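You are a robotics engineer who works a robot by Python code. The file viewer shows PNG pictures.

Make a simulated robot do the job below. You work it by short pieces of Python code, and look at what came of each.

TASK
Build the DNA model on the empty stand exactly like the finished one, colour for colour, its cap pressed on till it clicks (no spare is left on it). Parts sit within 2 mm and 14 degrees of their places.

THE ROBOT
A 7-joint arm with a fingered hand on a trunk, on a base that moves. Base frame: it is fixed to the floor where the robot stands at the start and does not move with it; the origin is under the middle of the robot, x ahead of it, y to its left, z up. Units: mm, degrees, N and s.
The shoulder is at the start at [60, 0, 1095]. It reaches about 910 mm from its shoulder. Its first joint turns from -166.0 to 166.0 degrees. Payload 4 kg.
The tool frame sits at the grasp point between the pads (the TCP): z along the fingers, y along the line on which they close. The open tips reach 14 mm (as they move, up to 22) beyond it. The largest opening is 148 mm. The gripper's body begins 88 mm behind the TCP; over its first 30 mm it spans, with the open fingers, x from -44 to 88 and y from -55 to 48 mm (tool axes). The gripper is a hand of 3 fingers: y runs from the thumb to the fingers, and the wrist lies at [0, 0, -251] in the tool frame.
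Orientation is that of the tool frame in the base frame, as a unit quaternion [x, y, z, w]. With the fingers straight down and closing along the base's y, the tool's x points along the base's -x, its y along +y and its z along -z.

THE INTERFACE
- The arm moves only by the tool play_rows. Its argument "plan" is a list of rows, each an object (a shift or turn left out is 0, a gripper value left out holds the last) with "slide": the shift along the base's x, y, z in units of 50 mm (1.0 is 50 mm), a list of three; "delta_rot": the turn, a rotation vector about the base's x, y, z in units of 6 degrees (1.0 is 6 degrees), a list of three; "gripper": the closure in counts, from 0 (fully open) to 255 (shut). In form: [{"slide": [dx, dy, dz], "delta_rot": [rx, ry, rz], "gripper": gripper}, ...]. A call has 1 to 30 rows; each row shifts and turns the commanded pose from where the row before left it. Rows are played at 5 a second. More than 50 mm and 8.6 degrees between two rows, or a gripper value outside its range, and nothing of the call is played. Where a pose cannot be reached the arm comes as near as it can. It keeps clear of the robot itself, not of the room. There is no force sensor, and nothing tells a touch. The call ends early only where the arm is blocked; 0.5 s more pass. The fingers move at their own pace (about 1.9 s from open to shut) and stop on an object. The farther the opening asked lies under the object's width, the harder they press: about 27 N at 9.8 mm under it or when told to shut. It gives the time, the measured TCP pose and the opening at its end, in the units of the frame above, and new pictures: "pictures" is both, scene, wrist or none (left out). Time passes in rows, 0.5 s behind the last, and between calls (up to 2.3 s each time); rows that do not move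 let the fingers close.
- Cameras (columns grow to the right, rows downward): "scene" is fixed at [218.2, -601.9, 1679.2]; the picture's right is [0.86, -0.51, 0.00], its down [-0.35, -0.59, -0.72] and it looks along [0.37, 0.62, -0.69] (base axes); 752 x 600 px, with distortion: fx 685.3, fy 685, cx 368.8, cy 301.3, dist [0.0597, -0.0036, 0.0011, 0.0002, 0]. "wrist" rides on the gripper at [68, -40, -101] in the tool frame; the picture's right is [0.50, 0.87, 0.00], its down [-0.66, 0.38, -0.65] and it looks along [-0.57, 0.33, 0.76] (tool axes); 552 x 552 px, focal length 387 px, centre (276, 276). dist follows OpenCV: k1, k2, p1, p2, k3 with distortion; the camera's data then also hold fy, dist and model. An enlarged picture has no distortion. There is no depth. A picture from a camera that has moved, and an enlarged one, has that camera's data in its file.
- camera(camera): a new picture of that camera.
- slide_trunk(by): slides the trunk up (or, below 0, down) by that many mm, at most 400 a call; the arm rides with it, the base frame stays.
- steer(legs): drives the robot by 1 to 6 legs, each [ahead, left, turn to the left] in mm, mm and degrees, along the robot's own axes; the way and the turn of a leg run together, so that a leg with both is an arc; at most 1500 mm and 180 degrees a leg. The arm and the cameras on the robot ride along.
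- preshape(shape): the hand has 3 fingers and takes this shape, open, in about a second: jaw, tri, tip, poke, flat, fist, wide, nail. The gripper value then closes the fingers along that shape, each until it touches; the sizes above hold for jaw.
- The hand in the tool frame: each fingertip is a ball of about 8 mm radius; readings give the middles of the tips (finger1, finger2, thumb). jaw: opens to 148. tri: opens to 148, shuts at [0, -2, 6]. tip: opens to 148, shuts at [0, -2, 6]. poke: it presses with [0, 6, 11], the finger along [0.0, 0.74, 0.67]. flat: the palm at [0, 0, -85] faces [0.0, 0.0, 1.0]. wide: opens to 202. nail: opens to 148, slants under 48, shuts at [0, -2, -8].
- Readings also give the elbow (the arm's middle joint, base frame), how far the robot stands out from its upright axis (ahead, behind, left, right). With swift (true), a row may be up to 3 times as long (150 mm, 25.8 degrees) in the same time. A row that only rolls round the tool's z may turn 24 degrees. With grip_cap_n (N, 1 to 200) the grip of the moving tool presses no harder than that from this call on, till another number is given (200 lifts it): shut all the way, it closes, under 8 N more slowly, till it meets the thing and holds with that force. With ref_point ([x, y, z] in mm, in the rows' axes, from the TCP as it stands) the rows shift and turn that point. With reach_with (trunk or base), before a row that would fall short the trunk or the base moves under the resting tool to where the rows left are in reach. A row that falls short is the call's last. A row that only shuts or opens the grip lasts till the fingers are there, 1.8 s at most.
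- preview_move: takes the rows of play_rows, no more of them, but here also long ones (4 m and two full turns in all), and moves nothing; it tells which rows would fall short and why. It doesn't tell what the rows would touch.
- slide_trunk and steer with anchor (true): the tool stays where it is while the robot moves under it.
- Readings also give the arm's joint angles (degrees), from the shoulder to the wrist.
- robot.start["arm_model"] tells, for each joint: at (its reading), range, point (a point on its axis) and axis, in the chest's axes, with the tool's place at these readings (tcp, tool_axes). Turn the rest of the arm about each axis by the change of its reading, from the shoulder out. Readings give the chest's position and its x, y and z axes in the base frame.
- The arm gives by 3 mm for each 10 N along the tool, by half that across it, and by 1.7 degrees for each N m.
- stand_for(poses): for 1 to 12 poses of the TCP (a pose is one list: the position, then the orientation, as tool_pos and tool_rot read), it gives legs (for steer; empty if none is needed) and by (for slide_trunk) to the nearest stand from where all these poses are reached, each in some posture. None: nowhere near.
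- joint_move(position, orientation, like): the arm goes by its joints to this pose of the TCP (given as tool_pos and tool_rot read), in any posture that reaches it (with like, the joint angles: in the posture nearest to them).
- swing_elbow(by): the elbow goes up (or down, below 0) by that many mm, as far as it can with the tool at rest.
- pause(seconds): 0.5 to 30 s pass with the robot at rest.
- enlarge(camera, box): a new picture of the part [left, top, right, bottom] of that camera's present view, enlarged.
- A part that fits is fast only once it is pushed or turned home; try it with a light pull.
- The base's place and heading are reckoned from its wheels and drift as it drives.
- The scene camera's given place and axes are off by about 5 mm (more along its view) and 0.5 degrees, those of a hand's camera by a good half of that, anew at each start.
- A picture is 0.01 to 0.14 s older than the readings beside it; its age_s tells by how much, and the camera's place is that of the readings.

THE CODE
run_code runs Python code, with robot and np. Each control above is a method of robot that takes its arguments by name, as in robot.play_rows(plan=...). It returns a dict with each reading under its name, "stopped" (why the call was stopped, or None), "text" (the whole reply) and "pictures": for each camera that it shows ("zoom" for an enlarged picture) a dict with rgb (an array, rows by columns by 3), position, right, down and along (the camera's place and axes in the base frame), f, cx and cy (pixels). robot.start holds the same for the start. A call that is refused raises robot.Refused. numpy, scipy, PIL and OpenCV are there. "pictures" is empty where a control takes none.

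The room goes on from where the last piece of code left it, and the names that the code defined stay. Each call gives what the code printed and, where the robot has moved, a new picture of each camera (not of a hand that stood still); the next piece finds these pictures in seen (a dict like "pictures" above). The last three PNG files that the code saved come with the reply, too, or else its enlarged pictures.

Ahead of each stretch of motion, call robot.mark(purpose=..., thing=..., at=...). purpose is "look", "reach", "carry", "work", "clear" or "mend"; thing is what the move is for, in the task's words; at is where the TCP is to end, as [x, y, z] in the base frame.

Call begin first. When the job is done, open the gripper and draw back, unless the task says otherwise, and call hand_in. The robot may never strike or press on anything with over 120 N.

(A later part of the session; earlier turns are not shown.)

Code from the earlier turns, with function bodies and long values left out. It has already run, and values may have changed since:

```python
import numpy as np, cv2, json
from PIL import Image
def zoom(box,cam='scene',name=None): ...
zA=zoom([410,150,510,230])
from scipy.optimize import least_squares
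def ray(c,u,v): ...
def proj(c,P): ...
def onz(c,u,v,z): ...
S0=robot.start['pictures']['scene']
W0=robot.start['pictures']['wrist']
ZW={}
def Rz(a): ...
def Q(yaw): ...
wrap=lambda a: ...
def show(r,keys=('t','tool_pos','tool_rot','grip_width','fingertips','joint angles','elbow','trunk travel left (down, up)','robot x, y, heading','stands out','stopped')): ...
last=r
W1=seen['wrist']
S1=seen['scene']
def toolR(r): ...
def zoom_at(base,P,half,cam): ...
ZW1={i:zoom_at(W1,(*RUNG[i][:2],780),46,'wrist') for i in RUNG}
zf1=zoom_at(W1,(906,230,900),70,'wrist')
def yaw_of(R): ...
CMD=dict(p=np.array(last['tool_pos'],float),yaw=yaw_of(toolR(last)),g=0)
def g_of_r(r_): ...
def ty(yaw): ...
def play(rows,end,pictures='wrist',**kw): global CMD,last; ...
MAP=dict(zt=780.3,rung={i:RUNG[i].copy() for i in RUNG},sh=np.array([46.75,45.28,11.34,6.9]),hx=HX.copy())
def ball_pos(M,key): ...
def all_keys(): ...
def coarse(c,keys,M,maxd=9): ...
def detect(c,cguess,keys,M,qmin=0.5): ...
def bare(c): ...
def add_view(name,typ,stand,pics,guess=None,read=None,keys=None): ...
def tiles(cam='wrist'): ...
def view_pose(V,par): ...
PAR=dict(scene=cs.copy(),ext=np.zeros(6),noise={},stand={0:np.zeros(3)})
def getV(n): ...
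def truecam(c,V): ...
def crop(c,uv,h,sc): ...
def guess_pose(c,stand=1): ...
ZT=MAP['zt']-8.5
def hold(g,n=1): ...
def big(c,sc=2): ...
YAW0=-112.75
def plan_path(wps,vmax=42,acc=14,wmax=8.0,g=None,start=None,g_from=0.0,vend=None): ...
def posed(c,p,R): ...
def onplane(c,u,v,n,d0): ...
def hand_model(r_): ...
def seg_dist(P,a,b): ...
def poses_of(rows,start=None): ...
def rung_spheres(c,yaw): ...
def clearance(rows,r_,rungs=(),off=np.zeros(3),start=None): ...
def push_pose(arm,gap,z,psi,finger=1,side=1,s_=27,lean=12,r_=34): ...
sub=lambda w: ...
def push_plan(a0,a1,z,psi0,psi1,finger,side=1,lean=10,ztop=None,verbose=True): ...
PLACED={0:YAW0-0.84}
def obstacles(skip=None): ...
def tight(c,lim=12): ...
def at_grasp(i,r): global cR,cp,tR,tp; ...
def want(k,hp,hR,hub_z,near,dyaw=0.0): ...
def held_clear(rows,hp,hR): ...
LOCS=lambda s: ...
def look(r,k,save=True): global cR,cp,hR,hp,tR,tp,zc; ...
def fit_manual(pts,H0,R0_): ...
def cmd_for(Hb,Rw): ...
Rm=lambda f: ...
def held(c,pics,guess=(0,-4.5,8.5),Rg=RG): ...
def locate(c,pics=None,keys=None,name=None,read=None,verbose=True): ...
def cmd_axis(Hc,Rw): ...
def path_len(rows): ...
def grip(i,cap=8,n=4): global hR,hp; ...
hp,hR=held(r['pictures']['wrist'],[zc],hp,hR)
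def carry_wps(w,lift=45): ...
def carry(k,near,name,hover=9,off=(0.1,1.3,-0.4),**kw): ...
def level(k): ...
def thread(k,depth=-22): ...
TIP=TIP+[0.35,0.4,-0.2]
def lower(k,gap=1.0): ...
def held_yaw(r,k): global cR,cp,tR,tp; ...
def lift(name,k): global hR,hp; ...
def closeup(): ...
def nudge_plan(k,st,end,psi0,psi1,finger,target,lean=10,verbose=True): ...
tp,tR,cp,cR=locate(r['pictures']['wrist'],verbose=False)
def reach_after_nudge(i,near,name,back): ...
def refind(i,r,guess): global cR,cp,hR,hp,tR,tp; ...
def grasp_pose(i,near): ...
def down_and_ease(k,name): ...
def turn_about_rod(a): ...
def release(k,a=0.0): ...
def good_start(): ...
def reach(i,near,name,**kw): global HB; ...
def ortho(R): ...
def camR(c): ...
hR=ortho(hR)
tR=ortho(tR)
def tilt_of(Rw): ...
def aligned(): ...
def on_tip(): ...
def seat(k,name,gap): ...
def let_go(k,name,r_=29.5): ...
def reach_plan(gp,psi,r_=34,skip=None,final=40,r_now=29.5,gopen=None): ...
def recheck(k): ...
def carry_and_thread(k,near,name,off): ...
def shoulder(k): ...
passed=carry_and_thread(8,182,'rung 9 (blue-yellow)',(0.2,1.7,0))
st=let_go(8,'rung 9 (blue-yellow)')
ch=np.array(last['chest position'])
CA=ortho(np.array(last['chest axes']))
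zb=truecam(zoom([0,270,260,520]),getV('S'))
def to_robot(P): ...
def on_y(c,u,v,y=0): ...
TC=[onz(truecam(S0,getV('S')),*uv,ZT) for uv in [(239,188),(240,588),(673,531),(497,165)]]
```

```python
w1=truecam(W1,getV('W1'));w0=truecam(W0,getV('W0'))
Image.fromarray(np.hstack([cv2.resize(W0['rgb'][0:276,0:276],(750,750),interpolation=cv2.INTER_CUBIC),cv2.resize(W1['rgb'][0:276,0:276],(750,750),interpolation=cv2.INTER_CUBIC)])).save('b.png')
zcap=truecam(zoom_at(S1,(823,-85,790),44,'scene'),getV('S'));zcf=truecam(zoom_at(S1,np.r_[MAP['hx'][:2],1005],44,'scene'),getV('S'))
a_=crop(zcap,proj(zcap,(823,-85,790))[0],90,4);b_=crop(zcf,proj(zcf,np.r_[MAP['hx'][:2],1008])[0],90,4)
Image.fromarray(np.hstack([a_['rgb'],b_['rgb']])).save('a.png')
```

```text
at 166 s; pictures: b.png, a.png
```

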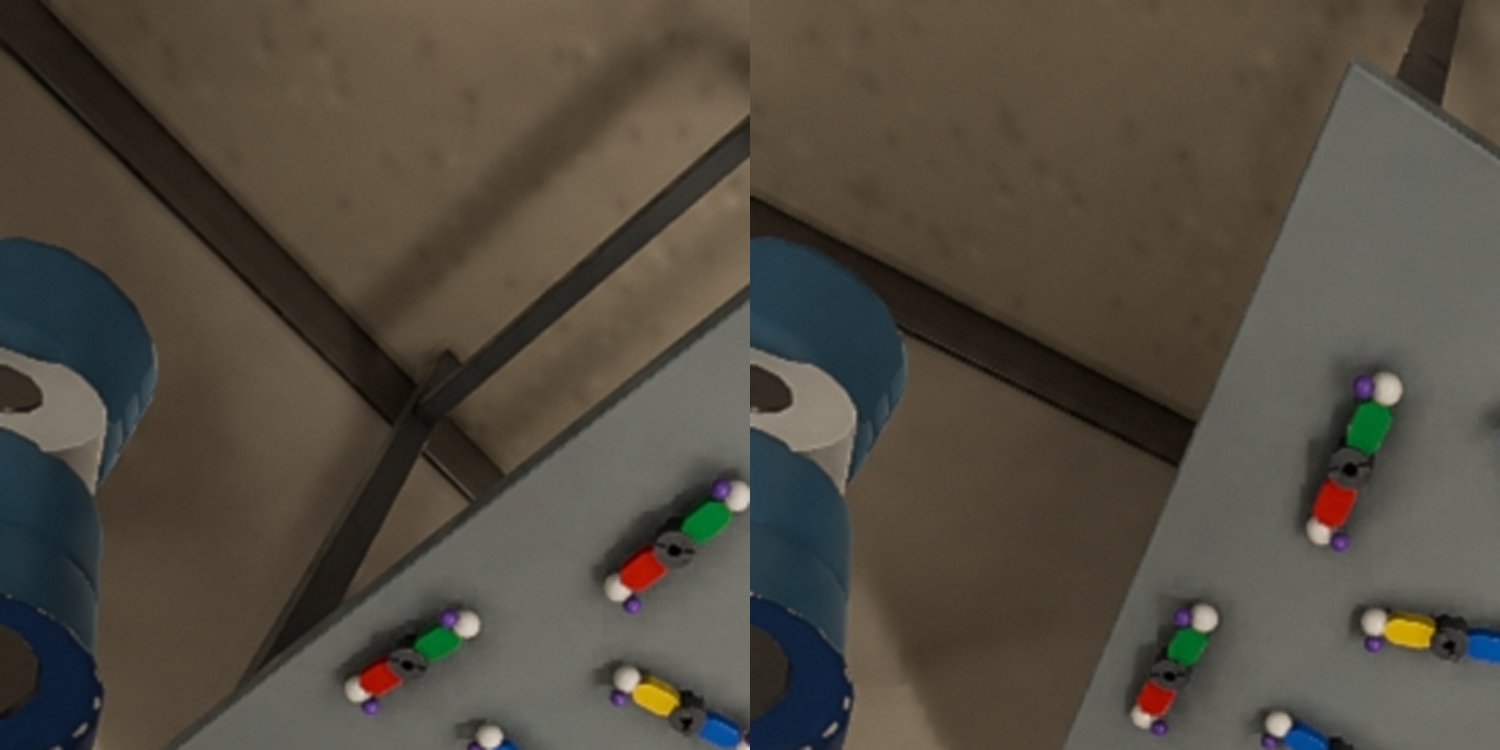

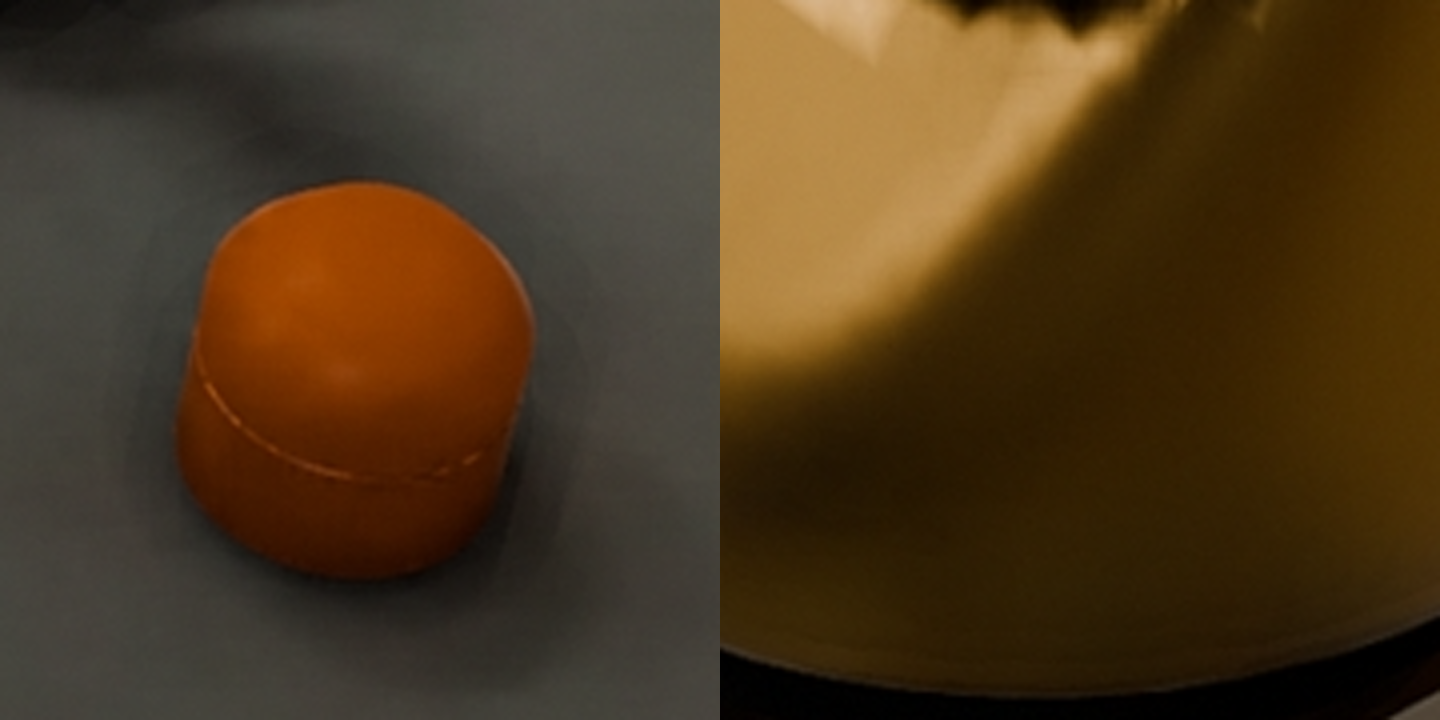

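```python
s_=750/276
for c,pts in ((w0,[(50,0),(420,378),(505,472)]),(w1,[(0,195),(445,420)])):
    print([np.round(to_robot(onz(c,u/s_,v/s_,0))[:2]).tolist() for u,v in pts])
def orange_outline(c,near,rad):
    hsv=cv2.cvtColor(c['rgb'],cv2.COLOR_RGB2HSV);m=((hsv[...,0]>=6)&(hsv[...,0]<=19)&(hsv[...,1]>165)&(hsv[...,2]>35)).astype(np.uint8)
    m=cv2.morphologyEx(m,cv2.MORPH_CLOSE,np.ones((5,5),np.uint8));uv=proj(c,near)[0];mm=np.zeros_like(m);cv2.circle(mm,(int(uv[0]),int(uv[1])),int(rad*c['f']/((np.array(near)-c['position'])@c['along'])),1,-1)
    cs,_=cv2.findContours(m*mm,cv2.RETR_EXTERNAL,cv2.CHAIN_APPROX_NONE);return max(cs,key=cv2.contourArea)[:,0].astype(float)
def cap_points(sp):
    R,h1,h2,r2=sp;t=np.linspace(0,2*np.pi,48,endpoint=False);ring=lambda r_,z:np.c_[r_*np.cos(t),r_*np.sin(t),np.full(48,z)]
    return np.vstack([ring(R,0),ring(R,h1)]+[ring(r2+(R-r2)*np.cos(a),h1+(h2-h1)*np.sin(a)) for a in np.radians([22,45,68,90])])
ANG=np.linspace(0,2*np.pi,36,endpoint=False);DIRS=np.c_[np.cos(ANG),np.sin(ANG)]
def support(uv): return (uv@DIRS.T).max(0)
zAt=truecam(zA,getV('S'));zf1t=truecam(zf1,getV('W1'));z3w=truecam(ZW1[3],getV('W1'));z3w0=truecam(ZW[3],getV('W0'))
Fc=np.r_[MAP['hx'][:2],1010]
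sets=[(zcap,'t'),(z3w,'t'),(z3w0,'t'),(zAt,'f'),(zf1t,'f')]
outs=[(c,w_,support(orange_outline(c,(823,-85,790) if w_=='t' else Fc,20))+0.5) for c,w_ in sets]
def fcap(x):
    o=[]
    for c,w_,s in outs:
        b=np.r_[x[4:6],ZT] if w_=='t' else np.r_[x[7:9],x[6]];D=(b-c['position'])@c['along']
        o.append((support(proj(c,cap_points(x[:4])+b))-s)*D/c['f'])
    return np.concatenate(o)
so=least_squares(fcap,[10,16,22,3,823,-85,1001,*MAP['hx'][:2]],loss='soft_l1',f_scale=0.2);print(so.x,np.sqrt(np.mean(fcap(so.x)**2)))
CAPS=so.x[:4];CAP0=np.r_[so.x[4:6],ZT];print('finished cap bottom over top hub face',so.x[6]-(MAP['hx'][2]+170+8.5),'under the tip',TIP[2]-so.x[6])
```

```text
[[860.0, -768.0], [865.0, -274.0], [874.0, -118.0]]
[[867.0, -859.0], [871.0, -330.0]]
[   9.89   12.92   18.88    3.08  823.31  -84.26 1001.71  893.99  221.06] 0.26257778713332436
finished cap bottom over top hub face 4.172409048613304 under the tip 10.100946229774422
at 166 s; pictures: none, as the robot has not moved
```

```python
gp,psi=grasp_pose(11,145);step=CA.T@np.array([150.,75,0]);pre=gp-step+[-12,8,85]
p0,y0,t0=CMD['p'],CMD['yaw'],CMD['tilt'];u=(pre-p0)[:2];u/=np.linalg.norm(u)
wps=[(p0+ty(y0)*1.0+[0,0,8],y0,t0),(np.r_[p0[:2]+u*4,TIP[2]+20],y0-2,t0*0.7),(np.r_[p0[:2]+u*45,TIP[2]+31],y0-9,t0*0.2),(np.r_[p0[:2]+u*130,TIP[2]+5],y0-22),(pre,psi)]
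rows,end=plan_path(wps,acc=11,vend=12,g=g_of_r(34),g_from=0.35);o=tp-CMD['p']
print(len(rows),tight(clearance(rows,29.5,obstacles(),o),15),tight(clearance([{}],29.5,obstacles(),o),15))
robot.mark(purpose='reach',thing='rung 10 (red-green)',at=[float(v) for v in gp])
r=play(rows,end,pictures='none',grip_cap_n=10)
before=dict(r);print(r['stands out'])
```

```text
14 {'rod': (10.8, 'f270', 0), 'k7': (5.6, 'f30', 0), 'k8': (1.6, 'f30', 0)} {'rod': (11.8, 'f270', 0), 'k7': (3.4, 'f30', 0), 'k8': (0.9, 'f30', 0)}
t 169.8 cmd [ 599.23 -269.13  881.57] 145.1 read-cmd [ 0.07  1.43 -0.47] yaw 0.12 tilt [-0.1  -0.33] w 52.9 j [35.7, 58.7, 20.8, 60.2, -20.0, 64.1, -92.7] trunk [-530.0, 60.0]
[678.0, 341.0, 329.0, 336.0]
at 170 s; pictures: scene, wrist
```

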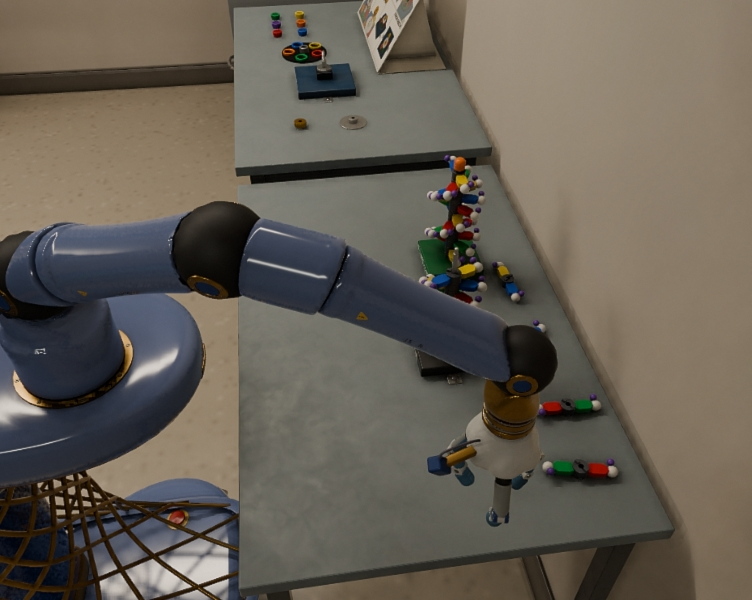

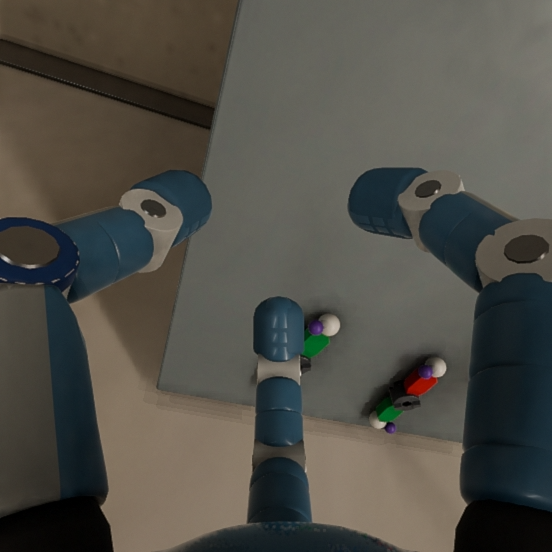

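```python
r=robot.steer(legs=[[150.,75.,0.]]);show(r);last=r
W8=robot.camera(camera='wrist')['pictures']['wrist']
T8=tiles()
```

```text
t : 171.6
tool_pos : [766.2, -256.9, 880.4]
tool_rot : [0.301, 0.954, -0.002, 0.0]
grip_width : 52.9
fingertips : [[29.2, 17.7, 5.6], [-28.8, 17.5, 5.8], [-0.6, -34.3, 6.0]]
joint angles : [35.6, 58.7, 20.8, 60.3, -20.1, 64.0, -92.7]
elbow : [534.7, -57.3, 1242.5]
trunk travel left (down, up) : [-531.0, 59.0]
robot x, y, heading : [304.4, 217.5, -22.3]
stands out : [678.0, 341.0, 329.0, 336.0]
stopped : None
at 172 s; pictures: scene, wrist, 802_zoom.png, 803_zoom.png, 804_zoom.png
```

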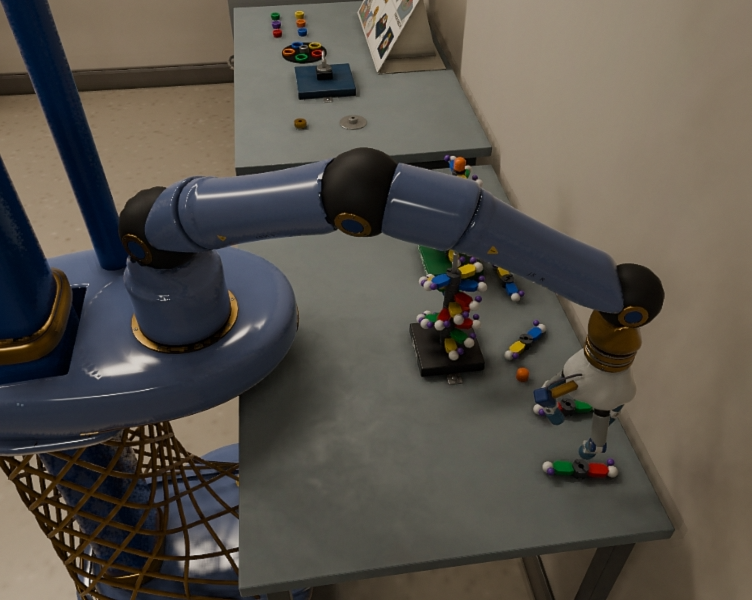

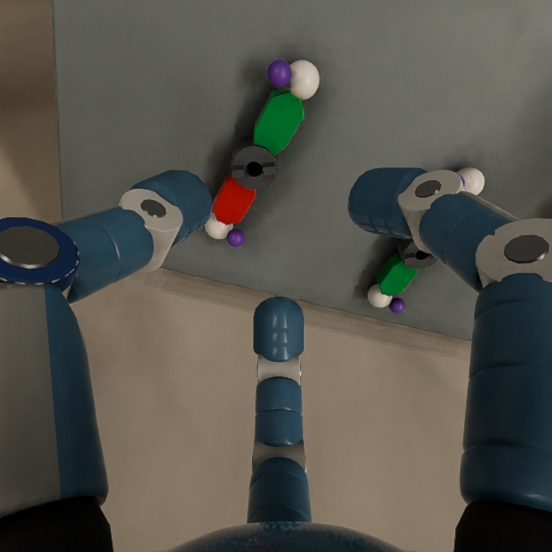

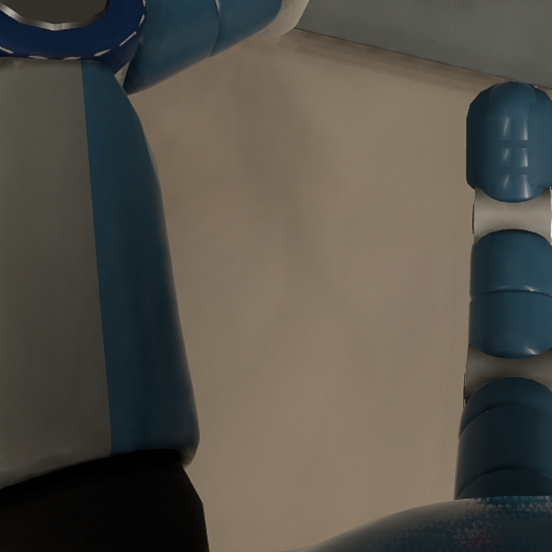

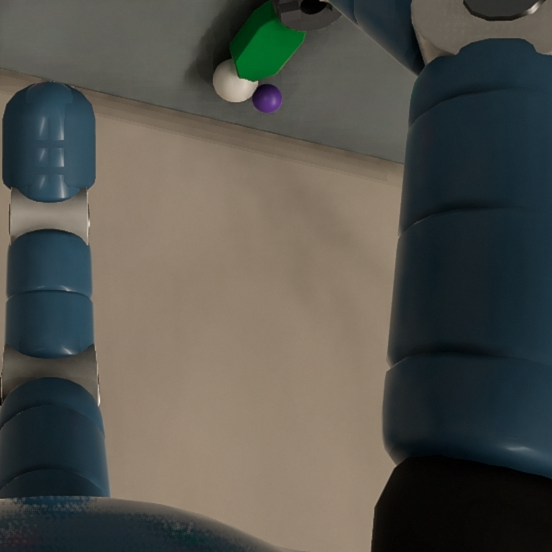

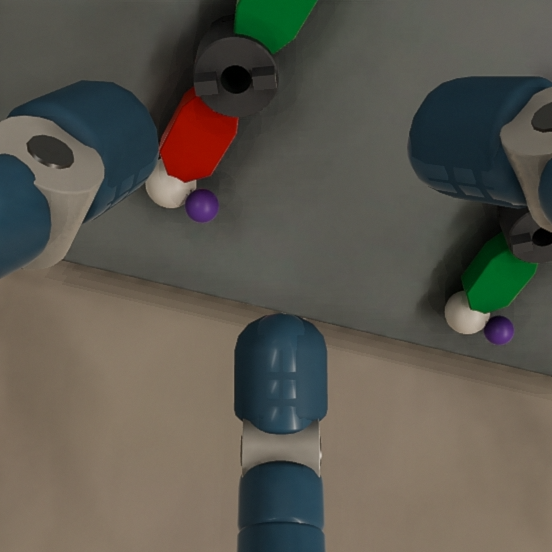

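```python
STAND=2;PAR['stand'][2]=np.zeros(3)
g=coarse(guess_pose(W8,2),all_keys(),MAP,10)
V=add_view('W8','wrist',2,T8,bare(g),r)
PP=np.array([ball_pos(MAP,k) for k in V['obs']]);xy=np.array([o[0] for o in V['obs'].values()])
def f8(x):
    par=dict(PAR,stand={2:x[:3]},noise={'W8':x[3:]});p,R=view_pose(V,par);q=(PP-p)@R.T
    return np.r_[((q[:,:2]/q[:,2:]-xy)*q[:,2:]/0.1).ravel(),x[:3]/[5,5,0.4],x[3:6]/0.7,x[6:]/0.12]
so=least_squares(f8,np.zeros(9),loss='soft_l1');print(so.x,np.abs(f8(so.x)[:-9]).max()*0.1)
PAR['stand'][2]=so.x[:3]
dy=wrap(yaw_of(toolR(r))-yaw_of(toolR(before)))
CMD=dict(CMD,p=CMD['p']+np.array(r['tool_pos'])-np.array(before['tool_pos']),yaw=CMD['yaw']+dy)
tp,tR,cp,cR=locate(W8,T8);OFF=tp-CMD['p'];yo=wrap(yaw_of(tR)-CMD['yaw']);print(OFF,yo)
gp,psi=grasp_pose(11,145)
rows,end=plan_path([(gp-OFF+[0,0,35],psi-yo),(gp-OFF,psi-yo)],acc=12,vend=7);print(len(rows),tight(clearance(rows,34,obstacles(11),OFF),15))
r=play(rows,end);at_grasp(11,r);HB=tR.T@(np.r_[MAP['rung'][11][:2],MAP['zt']]-tp);ok=good_start();print(ok);OFF11=tp-CMD['p']
if ok:
    r=grip(11,10,3);print(lift('rung 10 (red-green)',9))
```

```text
W8 7 balls
[ 2.79  1.65  0.12  0.05  0.03  0.55  0.06 -0.1   0.  ] 0.11059092431014517
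7 balls rms 0.1 true [ 769.07 -254.54  880.99] true-cmd [2.94 3.79 0.12] yaw 145.04 tilt [-0.05 -0.3 ]
[2.94 3.79 0.12] 0.1779544880497781
6 {'table': (0.2, 'f30', 5)}
t 173.2 cmd [ 775.5  -268.04  796.43] 144.9 read-cmd [-1.4   1.74  0.17] yaw 0.07 tilt [-0.07 -0.22] w 52.9 j [33.9, 69.4, 19.2, 53.9, -21.2, 59.5, -93.1] trunk [-531.0, 59.0]
5 balls rms 0.07 true [ 778.37 -264.09  797.1 ] true-cmd [2.87 3.95 0.68] yaw 145.05 tilt [-0.13 -0.27]
hub in tool [ 0.01 -4.55  8.28] yaw -0.03
True
t 175.1 cmd [ 775.5  -268.04  796.43] 144.9 read-cmd [-1.5   1.74  0.27] yaw 0.07 tilt [-0.07 -0.22] w 27.8 j [33.9, 69.3, 19.2, 54.0, -21.2, 59.4, -93.1] trunk [-531.0, 59.0]
[[10.7, 7.8, 2.4], [-13.0, 8.9, 4.0], [0.1, -22.0, 4.6]]
held 4 [-2.13 -5.53  6.08] [-2.95  2.6  -5.33] max res 0.02
[[11.7, -14.6, 2.4], [-12.1, -13.5, 1.9], [3.8, 16.1, 2.2]]
t 176.3 cmd [ 775.33 -266.04  820.43] 144.9 read-cmd [-1.03  2.74  0.37] yaw 0.07 tilt [ 0.01 -0.36] w 24.7 j [34.1, 66.5, 19.5, 55.5, -20.8, 60.8, -92.9] trunk [-531.0, 59.0]
[[9.9, 7.3, 3.8], [-13.0, 8.9, 4.0], [-0.3, -22.5, 6.4]]
held 4 [-1.98 -5.84  5.75] [-2.93  2.67 -5.34] max res 0.03
[[10.7, -14.3, 0.7], [-12.3, -13.7, 1.6], [3.2, 16.4, 0.1]]
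True
at 176 s; pictures: scene, wrist, a.png
```

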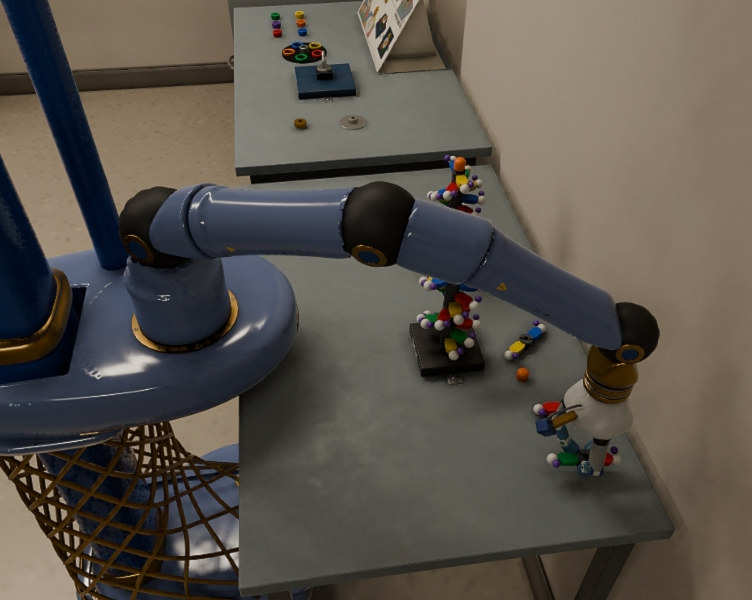

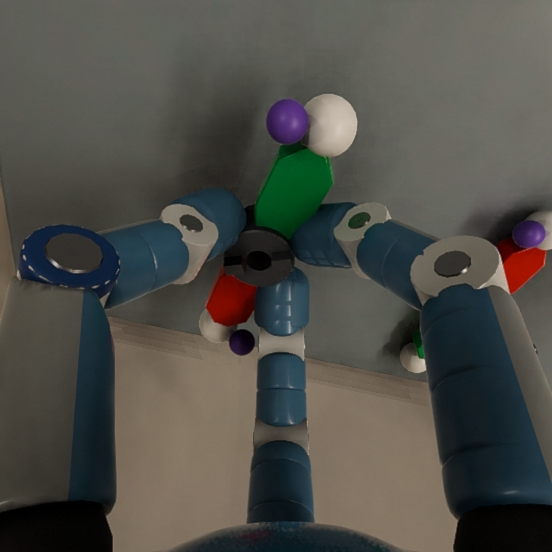

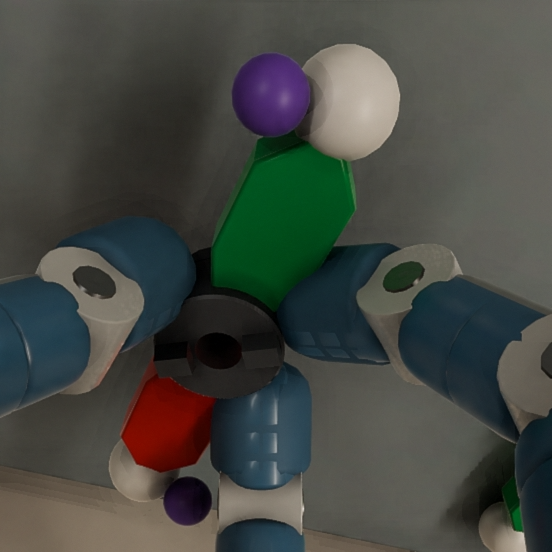

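```python
_ball_pos=ball_pos
def ball_pos(M,key):
    if key[0]!='s': return _ball_pos(M,key)
    _,k,b,sg=key;return np.r_[TIP[:2]+[-0.1,-0.1],M['hx'][2]+17*k-0.2]+Rz(PLACED[k])@np.array(LOCS(M['sh'])[b,sg])
_all_keys=all_keys
def all_keys(): return _all_keys()+[('s',k,b,sg) for k in PLACED for b in 'wp' for sg in (1,-1)]
def survey(verbose=True):
    """heading and height of each placed rung, from the scene camera alone"""
    zs=[truecam(zoom_at(S1,np.r_[TIP[:2],z],48,'scene'),getV('S')) for z in (850,910,970)];out={}
    for k in sorted(PLACED):
        ob=[]
        for c in zs:
            for key,xy,q,rr in detect(c,c,[('s',k,b,sg) for b in 'wp' for sg in (1,-1)],MAP,0.55): ob.append((c,key,xy))
        if not ob: continue
        def f(x):
            o=[]
            for c,key,xy in ob:
                P=np.r_[TIP[:2]+[-0.1,-0.1],MAP['hx'][2]+17*k+x[0]]+Rz(PLACED[k]+x[1])@np.array(LOCS(MAP['sh'])[key[2],key[3]]);q=camR(c)@(P-c['position']);o+=list((q[:2]/q[2]-xy)*q[2]/0.15)
            return np.r_[o,(x[0]+0.2)/3,x[1]/3]
        x=least_squares(f,[0,0],loss='soft_l1').x;PLACED[k]+=x[1];out[k]=(len({o[1] for o in ob}),round(float(x[0]),2),round(float(PLACED[k]-YAW0-36*k),1))
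    if verbose: print('step: (balls, dz, dyaw)',out)
    return out
DY=1.2;OFF=np.array([2.4,3.6,0.2])
w=want(9,hp,hR,TIP[2]+8.5+10,28,DY);w=(w[0]-OFF,w[1],w[2])
rows,end=plan_path(carry_wps(w),vmax=38,acc=10,vend=6);hc=held_clear(rows,hp,hR);c=clearance(rows,20,obstacles(),OFF);print(len(rows),tight(c,30),hc);assert hc>8
robot.mark(purpose='carry',thing='rung 10 (red-green)',at=[float(w[0][0]),float(w[0][1]),979.0])
r=play(rows,end);print(r['fingertips']);survey();look(r,9)
```

```text
20 {'rod': (13.5, 'f270', 19), 'table': (26.6, 'f150', 0)} 17.7
t 180.6 cmd [ 751.48   24.27 1035.46] 27.1 read-cmd [-0.28  0.93 -0.56] yaw 0.19 tilt [-4.27  1.56] w 25.3 j [2.2, 18.8, 1.7, 98.8, -0.7, 66.9, 40.4] trunk [-531.0, 59.0]
[[10.8, 7.0, 4.4], [-13.0, 8.9, 4.0], [0.5, -21.4, 5.6]]
step: (balls, dz, dyaw) {0: (2, -0.23, 0.7), 1: (2, -0.32, 0.9), 2: (2, -0.73, 1.0), 3: (3, -1.28, 0.7), 4: (2, -0.76, 1.5), 5: (2, -0.59, 2.0), 6: (2, -0.64, 0.7), 7: (3, -0.89, 1.6), 8: (4, -0.87, 2.1)}
held 4 [-2.19 -5.29  6.91] [-3.36  1.58 -6.39] max res 0.06
16 balls rms 0.22 true [ 754.87   28.31 1035.65] true-cmd [3.39 4.04 0.19] yaw 27.24 tilt [-4.21  1.65]
joint 3 scene balls, shift [-0.2  -0.12 -0.36  0.01  0.17 -0.1 ] in hand [-2.4  -5.25  7.28]
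hub bottom - tip [ 0.52 -0.26  8.52] rung tilt [1.32 0.44] yaw err 2.23
at 181 s; pictures: scene, wrist, a.png
```

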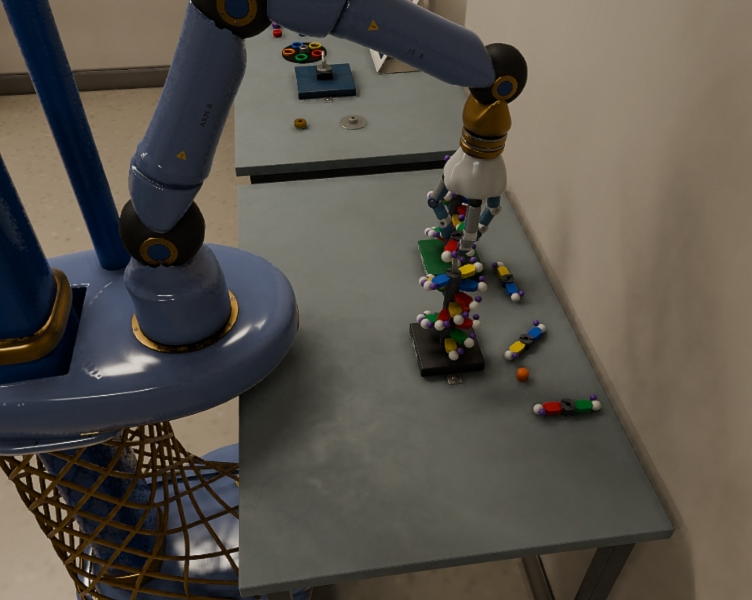

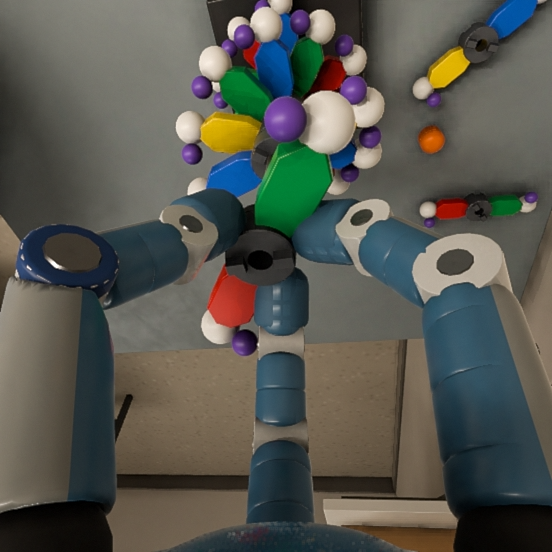

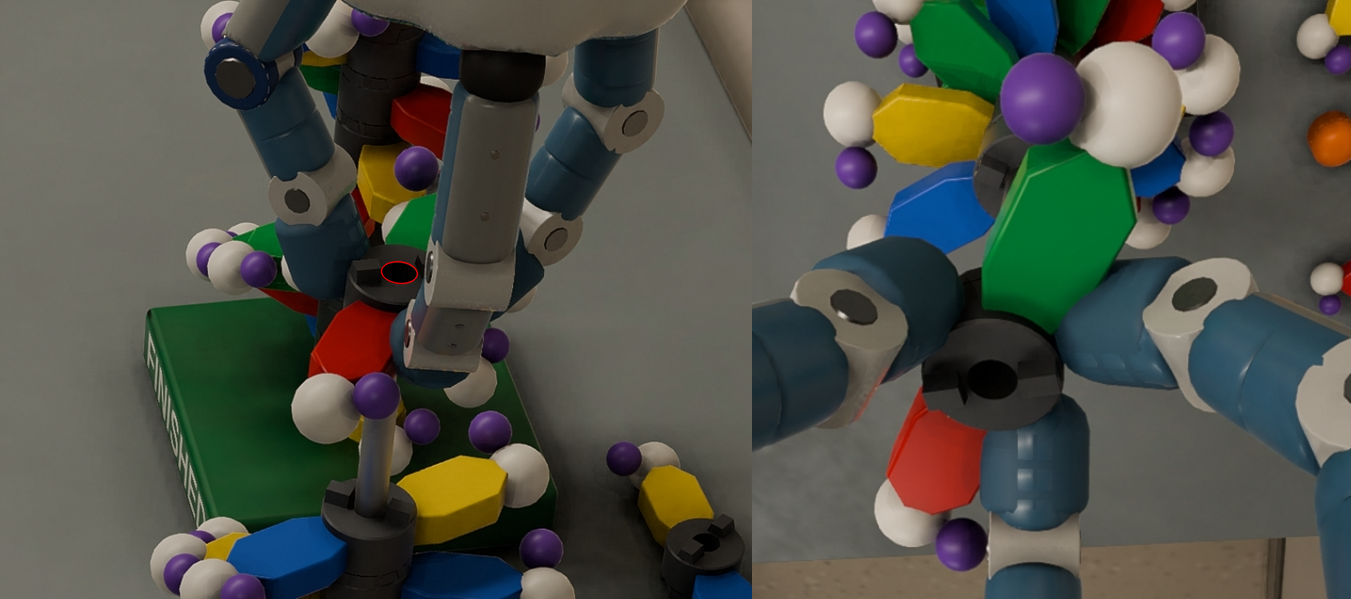

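```python
DY=1.6
r=thread(9,-11.5)
passed=on_tip() and shoulder(9);print(passed)
if passed: e=seat(9,'rung 10 (red-green)',1.2)
```

```text
t 181.9 cmd [ 750.56   24.35 1015.53] 26.5 read-cmd [-0.16  2.25 -0.53] yaw 0.12 tilt [-2.62  1.62] w 25.3 j [2.5, 19.0, 1.6, 102.2, 0.0, 61.9, 40.1] trunk [-531.0, 59.0]
4 [[10.8, 7.0, 4.4], [-13.0, 8.9, 4.0], [0.5, -21.4, 5.6]]
held 4 [-1.75 -5.5   6.23] [-3.02  1.99 -6.47] max res 0.14
15 balls rms 0.2 true [ 753.97   28.69 1016.26] true-cmd [3.4  4.34 0.74] yaw 26.73 tilt [-2.66  1.69]
joint 2 scene balls, shift [-0.73 -0.69 -1.44 -0.56  0.83 -0.21] in hand [-2.67 -5.15  7.68]
hub bottom - tip [ -0.22  -0.04 -11.39] rung tilt [0.27 0.5 ] yaw err 1.69
t 182.9 cmd [ 750.7    24.25 1007.91] 26.4 read-cmd [-1.5   2.85  0.29] yaw 0.19 tilt [-2.33  2.39] w 25.2 j [3.0, 19.4, 1.7, 103.0, 0.8, 60.5, 39.2] trunk [-531.0, 59.0]
4 [[10.8, 7.0, 4.4], [-13.0, 8.9, 4.0], [0.5, -21.4, 5.6]]
held 4 [-2.73 -4.77  7.88] [-4.23  0.99 -5.94] max res 0.06
13 balls rms 0.2 true [ 753.79   28.58 1008.13] true-cmd [3.09 4.33 0.22] yaw 26.72 tilt [-2.22  2.39]
joint 3 scene balls, shift [ 0.05  0.31  0.52  0.95  0.41 -0.07] in hand [-2.56 -5.06  7.37]
hub bottom - tip [ -0.1   -0.01 -19.22] rung tilt [-0.32 -0.16] yaw err 1.32
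True
5 {'rod': (1.4, 'f270', 0), 'k8': (3.4, 'f30', 0)} {'k8': (0.4, 'f30', 0)}
t 184.2 cmd [750.88  24.32 980.05] 26.7 read-cmd [-0.18  1.78 -0.45] yaw 0.03 tilt [-2.44  2.36] w 25.2 j [2.9, 21.8, 1.6, 105.0, 0.8, 56.3, 39.2] trunk [-531.0, 59.0]
[[10.8, 7.0, 4.4], [-13.0, 8.9, 4.0], [0.5, -21.4, 5.6]]
13 balls rms 0.29 true [754.15  28.61 980.17] true-cmd [3.27 4.29 0.13] yaw 26.82 tilt [-2.28  2.38]
6 balls; over seat 1.3 xy [0.08 0.18] tilt [ 0.31 -0.68] yaw err 1.38
at 184 s; pictures: scene, wrist, a.png
```

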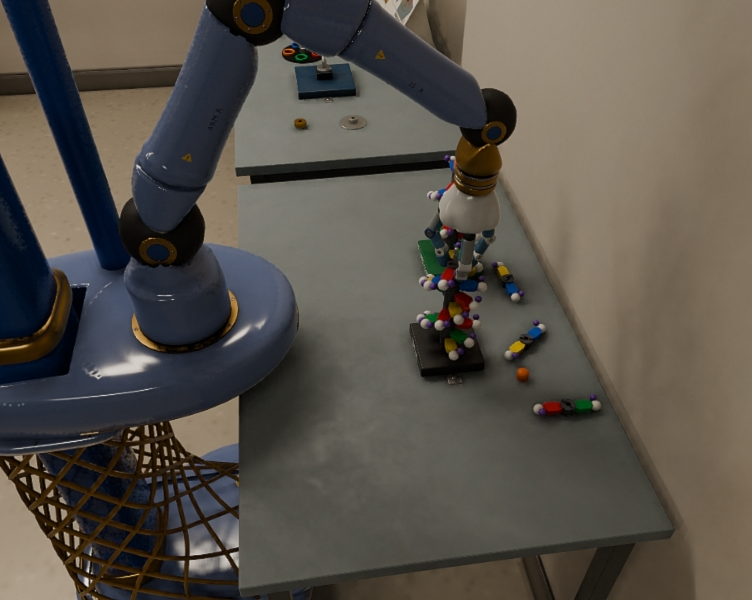

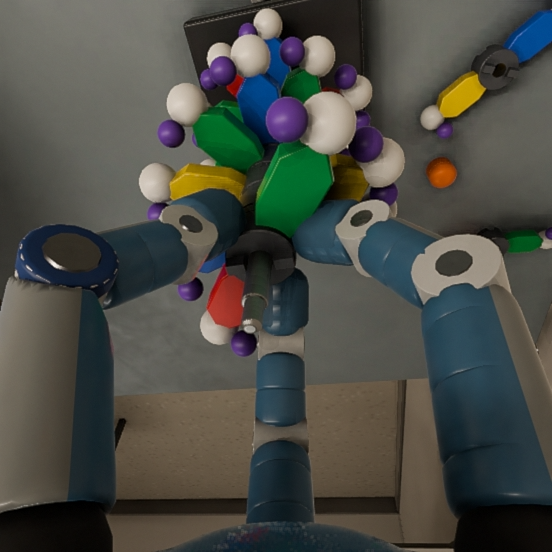

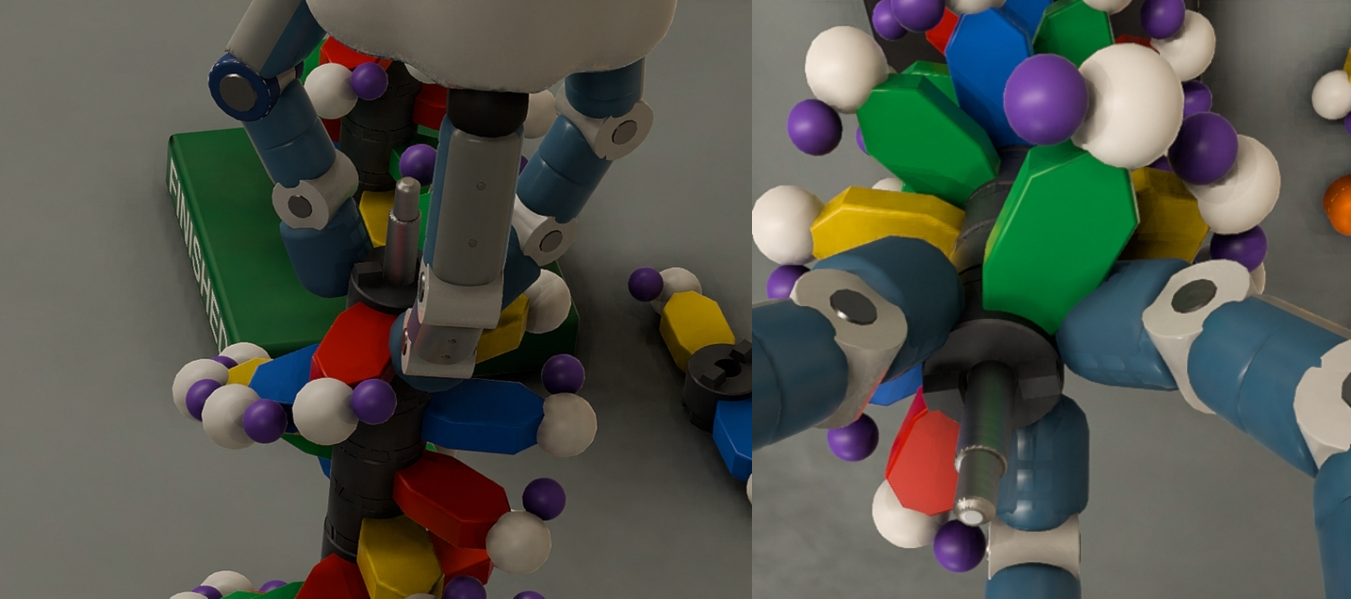

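```python
st=let_go(9,'rung 10 (red-green)')
print(st)
```

```text
t 185.9 cmd [750.88  24.32 980.05] 26.7 read-cmd [-0.18  1.78 -0.15] yaw -0.09 tilt [-2.19  2.31] w 43.0 j [2.9, 21.7, 1.6, 105.0, 0.8, 56.3, 39.2] trunk [-531.0, 59.0]
[[25.1, 13.8, 6.1], [-25.9, 14.6, 6.4], [0.3, -30.2, 5.3]]
7 balls rms 0.09 true [753.78  28.67 980.47] true-cmd [2.9  4.35 0.42] yaw 26.93 tilt [-2.17  2.34]
step 9: 5 balls, dz -0.49 mm, dyaw -1.11 deg, dxy [-0.62  0.01] rms 0.14
[-0.49 -1.11 -0.62  0.01]
at 186 s; pictures: scene, wrist, a.png
```

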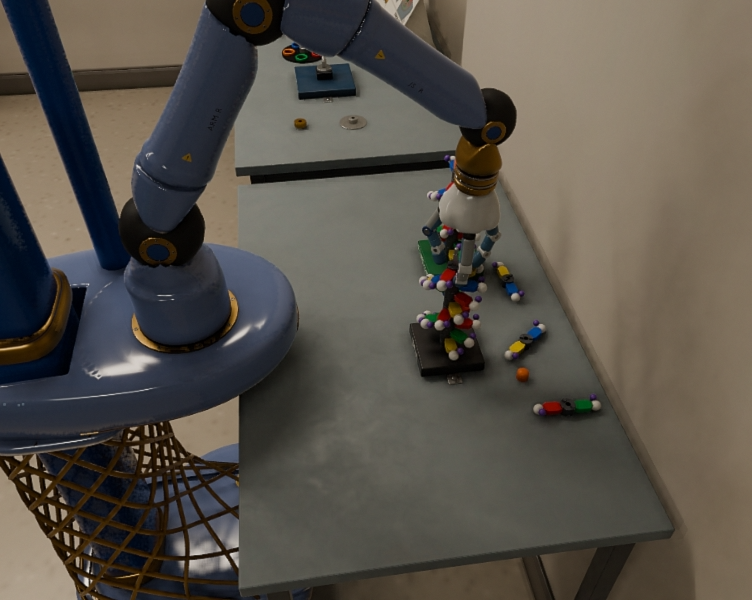

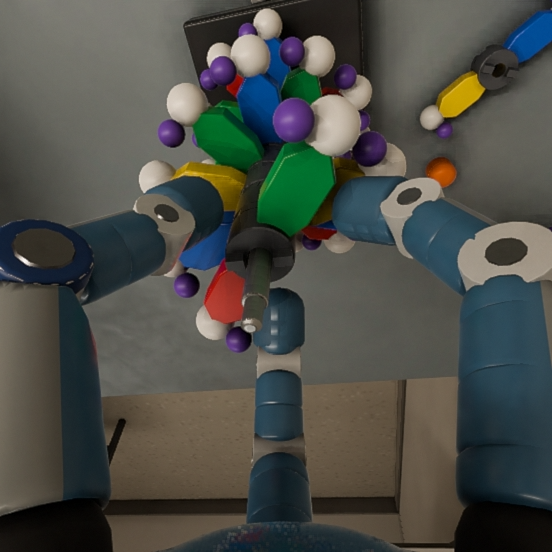

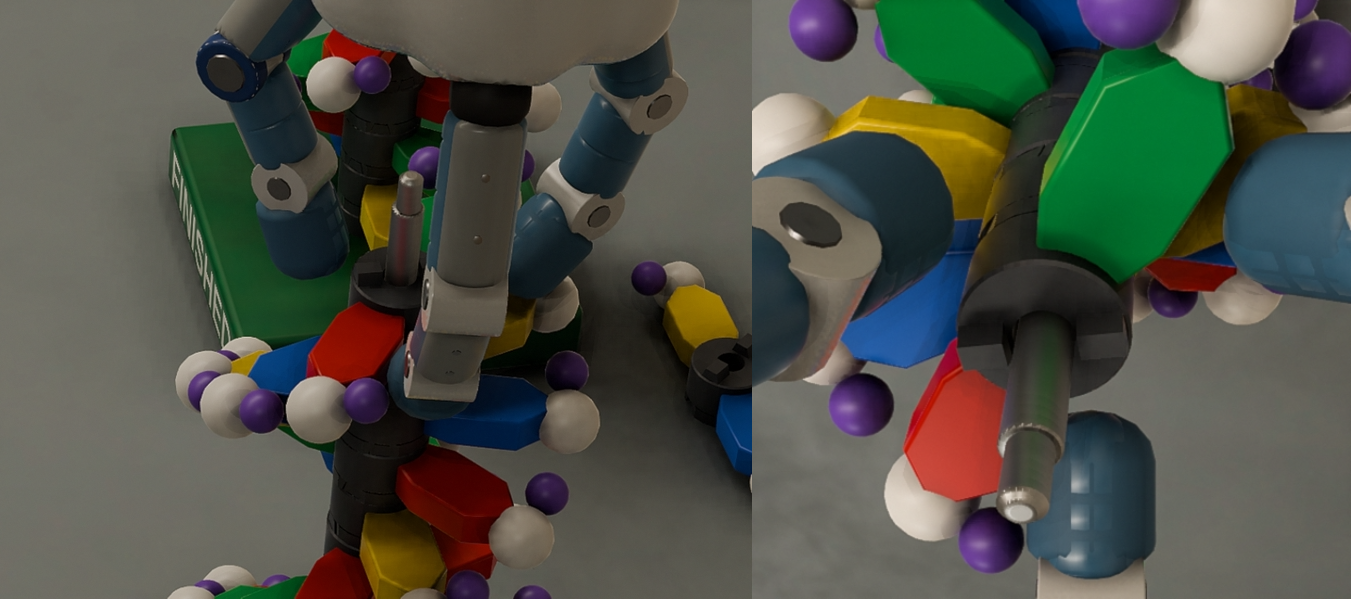

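```python
PLACED[9]=YAW0+324+st[1]
import inspect
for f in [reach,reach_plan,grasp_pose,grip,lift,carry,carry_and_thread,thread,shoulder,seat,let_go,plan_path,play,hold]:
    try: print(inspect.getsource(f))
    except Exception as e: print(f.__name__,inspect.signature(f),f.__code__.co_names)
print(OFF,CMD,MAP['rung'][3])
```

```text
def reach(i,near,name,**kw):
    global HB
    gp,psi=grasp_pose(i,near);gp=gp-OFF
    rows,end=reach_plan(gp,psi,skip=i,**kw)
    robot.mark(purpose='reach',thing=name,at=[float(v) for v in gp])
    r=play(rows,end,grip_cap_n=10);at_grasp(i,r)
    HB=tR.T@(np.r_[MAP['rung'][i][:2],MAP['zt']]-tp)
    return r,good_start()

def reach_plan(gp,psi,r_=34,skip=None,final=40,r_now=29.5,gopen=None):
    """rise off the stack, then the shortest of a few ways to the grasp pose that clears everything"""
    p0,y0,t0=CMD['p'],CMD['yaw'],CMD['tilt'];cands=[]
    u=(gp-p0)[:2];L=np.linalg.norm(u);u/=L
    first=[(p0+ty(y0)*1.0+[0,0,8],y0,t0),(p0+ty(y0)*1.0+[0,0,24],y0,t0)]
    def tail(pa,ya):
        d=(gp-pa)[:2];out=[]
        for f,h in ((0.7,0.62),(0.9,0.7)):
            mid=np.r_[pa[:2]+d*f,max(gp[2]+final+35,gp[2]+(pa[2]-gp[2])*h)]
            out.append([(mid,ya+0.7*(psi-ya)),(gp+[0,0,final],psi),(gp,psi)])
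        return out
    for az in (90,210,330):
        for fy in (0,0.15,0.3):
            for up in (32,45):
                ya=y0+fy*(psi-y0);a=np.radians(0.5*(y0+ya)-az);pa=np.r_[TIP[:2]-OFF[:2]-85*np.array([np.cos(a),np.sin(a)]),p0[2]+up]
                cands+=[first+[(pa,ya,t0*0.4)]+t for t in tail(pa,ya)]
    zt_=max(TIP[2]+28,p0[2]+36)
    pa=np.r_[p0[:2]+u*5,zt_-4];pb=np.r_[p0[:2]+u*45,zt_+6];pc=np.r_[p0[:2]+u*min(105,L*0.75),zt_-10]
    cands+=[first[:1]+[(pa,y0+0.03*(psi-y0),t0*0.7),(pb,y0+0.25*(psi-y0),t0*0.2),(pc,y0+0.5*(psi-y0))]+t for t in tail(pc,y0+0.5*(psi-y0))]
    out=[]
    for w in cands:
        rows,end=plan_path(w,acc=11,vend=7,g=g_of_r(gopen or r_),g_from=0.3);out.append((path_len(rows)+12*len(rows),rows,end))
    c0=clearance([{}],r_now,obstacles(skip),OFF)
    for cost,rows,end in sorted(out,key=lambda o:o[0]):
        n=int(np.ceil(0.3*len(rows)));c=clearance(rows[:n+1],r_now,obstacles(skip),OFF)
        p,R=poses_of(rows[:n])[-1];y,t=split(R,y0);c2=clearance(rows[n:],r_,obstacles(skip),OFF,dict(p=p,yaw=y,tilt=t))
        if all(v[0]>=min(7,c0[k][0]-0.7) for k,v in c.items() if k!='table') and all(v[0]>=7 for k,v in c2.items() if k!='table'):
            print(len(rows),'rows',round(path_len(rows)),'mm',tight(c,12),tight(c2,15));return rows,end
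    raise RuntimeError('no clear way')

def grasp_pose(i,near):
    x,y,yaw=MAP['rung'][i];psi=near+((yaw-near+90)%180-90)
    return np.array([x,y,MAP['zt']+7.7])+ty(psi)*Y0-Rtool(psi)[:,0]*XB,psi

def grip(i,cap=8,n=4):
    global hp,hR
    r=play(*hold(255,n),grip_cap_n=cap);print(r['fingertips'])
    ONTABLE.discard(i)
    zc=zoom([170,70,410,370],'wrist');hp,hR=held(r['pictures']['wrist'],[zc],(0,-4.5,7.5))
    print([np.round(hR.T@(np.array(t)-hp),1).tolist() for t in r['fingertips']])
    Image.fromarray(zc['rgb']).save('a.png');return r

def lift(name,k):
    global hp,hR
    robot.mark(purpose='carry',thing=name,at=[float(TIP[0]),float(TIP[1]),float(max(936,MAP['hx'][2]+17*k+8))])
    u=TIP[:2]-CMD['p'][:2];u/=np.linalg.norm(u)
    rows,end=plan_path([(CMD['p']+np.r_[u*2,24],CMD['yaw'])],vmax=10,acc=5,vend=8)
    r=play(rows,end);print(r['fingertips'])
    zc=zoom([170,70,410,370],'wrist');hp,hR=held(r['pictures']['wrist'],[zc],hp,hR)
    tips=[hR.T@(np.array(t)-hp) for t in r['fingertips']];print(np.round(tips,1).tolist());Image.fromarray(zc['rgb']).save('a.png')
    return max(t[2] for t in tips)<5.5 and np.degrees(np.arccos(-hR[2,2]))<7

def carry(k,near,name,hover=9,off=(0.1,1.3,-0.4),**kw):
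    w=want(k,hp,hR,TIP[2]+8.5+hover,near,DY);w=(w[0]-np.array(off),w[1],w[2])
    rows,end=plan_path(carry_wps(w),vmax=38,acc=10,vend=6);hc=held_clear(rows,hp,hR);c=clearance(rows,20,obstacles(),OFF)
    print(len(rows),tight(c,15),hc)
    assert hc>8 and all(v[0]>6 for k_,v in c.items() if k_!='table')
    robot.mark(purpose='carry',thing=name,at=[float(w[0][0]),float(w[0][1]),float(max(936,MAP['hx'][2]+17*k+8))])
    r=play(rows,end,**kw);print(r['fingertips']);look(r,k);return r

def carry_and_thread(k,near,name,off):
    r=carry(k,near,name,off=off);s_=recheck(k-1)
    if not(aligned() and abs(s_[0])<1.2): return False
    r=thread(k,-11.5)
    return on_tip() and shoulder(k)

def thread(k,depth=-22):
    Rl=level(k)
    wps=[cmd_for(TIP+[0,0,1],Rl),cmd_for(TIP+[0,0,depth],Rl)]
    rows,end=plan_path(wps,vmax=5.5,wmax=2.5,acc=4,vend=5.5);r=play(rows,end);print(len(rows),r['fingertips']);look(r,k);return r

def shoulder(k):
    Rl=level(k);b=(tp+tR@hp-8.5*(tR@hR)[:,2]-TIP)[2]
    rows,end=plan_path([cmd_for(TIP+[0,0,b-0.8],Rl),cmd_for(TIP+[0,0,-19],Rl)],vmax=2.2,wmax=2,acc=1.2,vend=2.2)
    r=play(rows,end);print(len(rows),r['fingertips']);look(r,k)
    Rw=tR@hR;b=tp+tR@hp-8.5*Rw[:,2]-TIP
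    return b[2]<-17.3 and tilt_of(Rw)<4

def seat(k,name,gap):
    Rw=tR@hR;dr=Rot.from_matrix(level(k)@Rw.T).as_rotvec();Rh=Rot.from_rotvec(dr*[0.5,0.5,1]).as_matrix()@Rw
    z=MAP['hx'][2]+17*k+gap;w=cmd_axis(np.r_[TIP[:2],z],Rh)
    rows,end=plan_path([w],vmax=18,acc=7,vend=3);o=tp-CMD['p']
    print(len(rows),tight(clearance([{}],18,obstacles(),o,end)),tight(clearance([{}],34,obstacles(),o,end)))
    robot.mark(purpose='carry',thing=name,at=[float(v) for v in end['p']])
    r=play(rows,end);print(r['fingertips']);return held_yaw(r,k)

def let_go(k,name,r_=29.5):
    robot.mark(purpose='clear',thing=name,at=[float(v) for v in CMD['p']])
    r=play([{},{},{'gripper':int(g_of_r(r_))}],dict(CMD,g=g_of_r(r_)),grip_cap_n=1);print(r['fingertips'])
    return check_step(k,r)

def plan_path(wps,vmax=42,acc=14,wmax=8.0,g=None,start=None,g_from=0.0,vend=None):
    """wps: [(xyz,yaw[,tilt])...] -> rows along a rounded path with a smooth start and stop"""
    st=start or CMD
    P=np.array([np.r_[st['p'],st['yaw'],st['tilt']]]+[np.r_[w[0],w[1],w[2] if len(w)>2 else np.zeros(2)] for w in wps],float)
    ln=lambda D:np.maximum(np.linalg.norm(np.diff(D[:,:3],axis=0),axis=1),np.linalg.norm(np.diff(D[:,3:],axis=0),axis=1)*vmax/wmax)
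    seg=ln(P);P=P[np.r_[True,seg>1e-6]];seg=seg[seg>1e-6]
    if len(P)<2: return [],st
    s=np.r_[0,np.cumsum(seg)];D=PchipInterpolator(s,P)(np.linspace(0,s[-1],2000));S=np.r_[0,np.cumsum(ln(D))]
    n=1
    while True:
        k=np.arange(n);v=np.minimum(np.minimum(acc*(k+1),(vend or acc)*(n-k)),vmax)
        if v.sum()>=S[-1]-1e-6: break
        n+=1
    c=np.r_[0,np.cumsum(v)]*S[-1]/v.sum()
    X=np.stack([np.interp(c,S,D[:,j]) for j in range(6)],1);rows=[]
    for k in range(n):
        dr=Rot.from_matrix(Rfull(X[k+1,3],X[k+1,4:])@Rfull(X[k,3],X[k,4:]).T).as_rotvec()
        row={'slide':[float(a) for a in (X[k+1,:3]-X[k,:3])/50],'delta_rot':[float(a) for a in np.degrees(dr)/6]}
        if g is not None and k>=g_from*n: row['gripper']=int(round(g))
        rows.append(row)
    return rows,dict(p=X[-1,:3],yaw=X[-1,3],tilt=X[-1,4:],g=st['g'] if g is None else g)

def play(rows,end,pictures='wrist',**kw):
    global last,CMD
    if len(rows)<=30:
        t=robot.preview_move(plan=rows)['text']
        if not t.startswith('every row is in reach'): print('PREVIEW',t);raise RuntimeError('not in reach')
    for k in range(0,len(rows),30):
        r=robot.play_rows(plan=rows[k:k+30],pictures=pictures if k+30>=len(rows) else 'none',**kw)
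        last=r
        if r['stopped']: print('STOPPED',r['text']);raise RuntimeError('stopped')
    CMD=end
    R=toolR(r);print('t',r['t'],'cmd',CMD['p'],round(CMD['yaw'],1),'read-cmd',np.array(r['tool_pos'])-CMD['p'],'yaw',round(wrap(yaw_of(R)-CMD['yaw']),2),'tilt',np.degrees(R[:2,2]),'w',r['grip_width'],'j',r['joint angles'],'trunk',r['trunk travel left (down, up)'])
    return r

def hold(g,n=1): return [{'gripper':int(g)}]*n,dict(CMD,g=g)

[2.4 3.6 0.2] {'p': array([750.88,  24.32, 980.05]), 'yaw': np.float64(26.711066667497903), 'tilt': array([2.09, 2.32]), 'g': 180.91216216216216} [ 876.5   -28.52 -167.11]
at 186 s; pictures: none, as the robot has not moved
```

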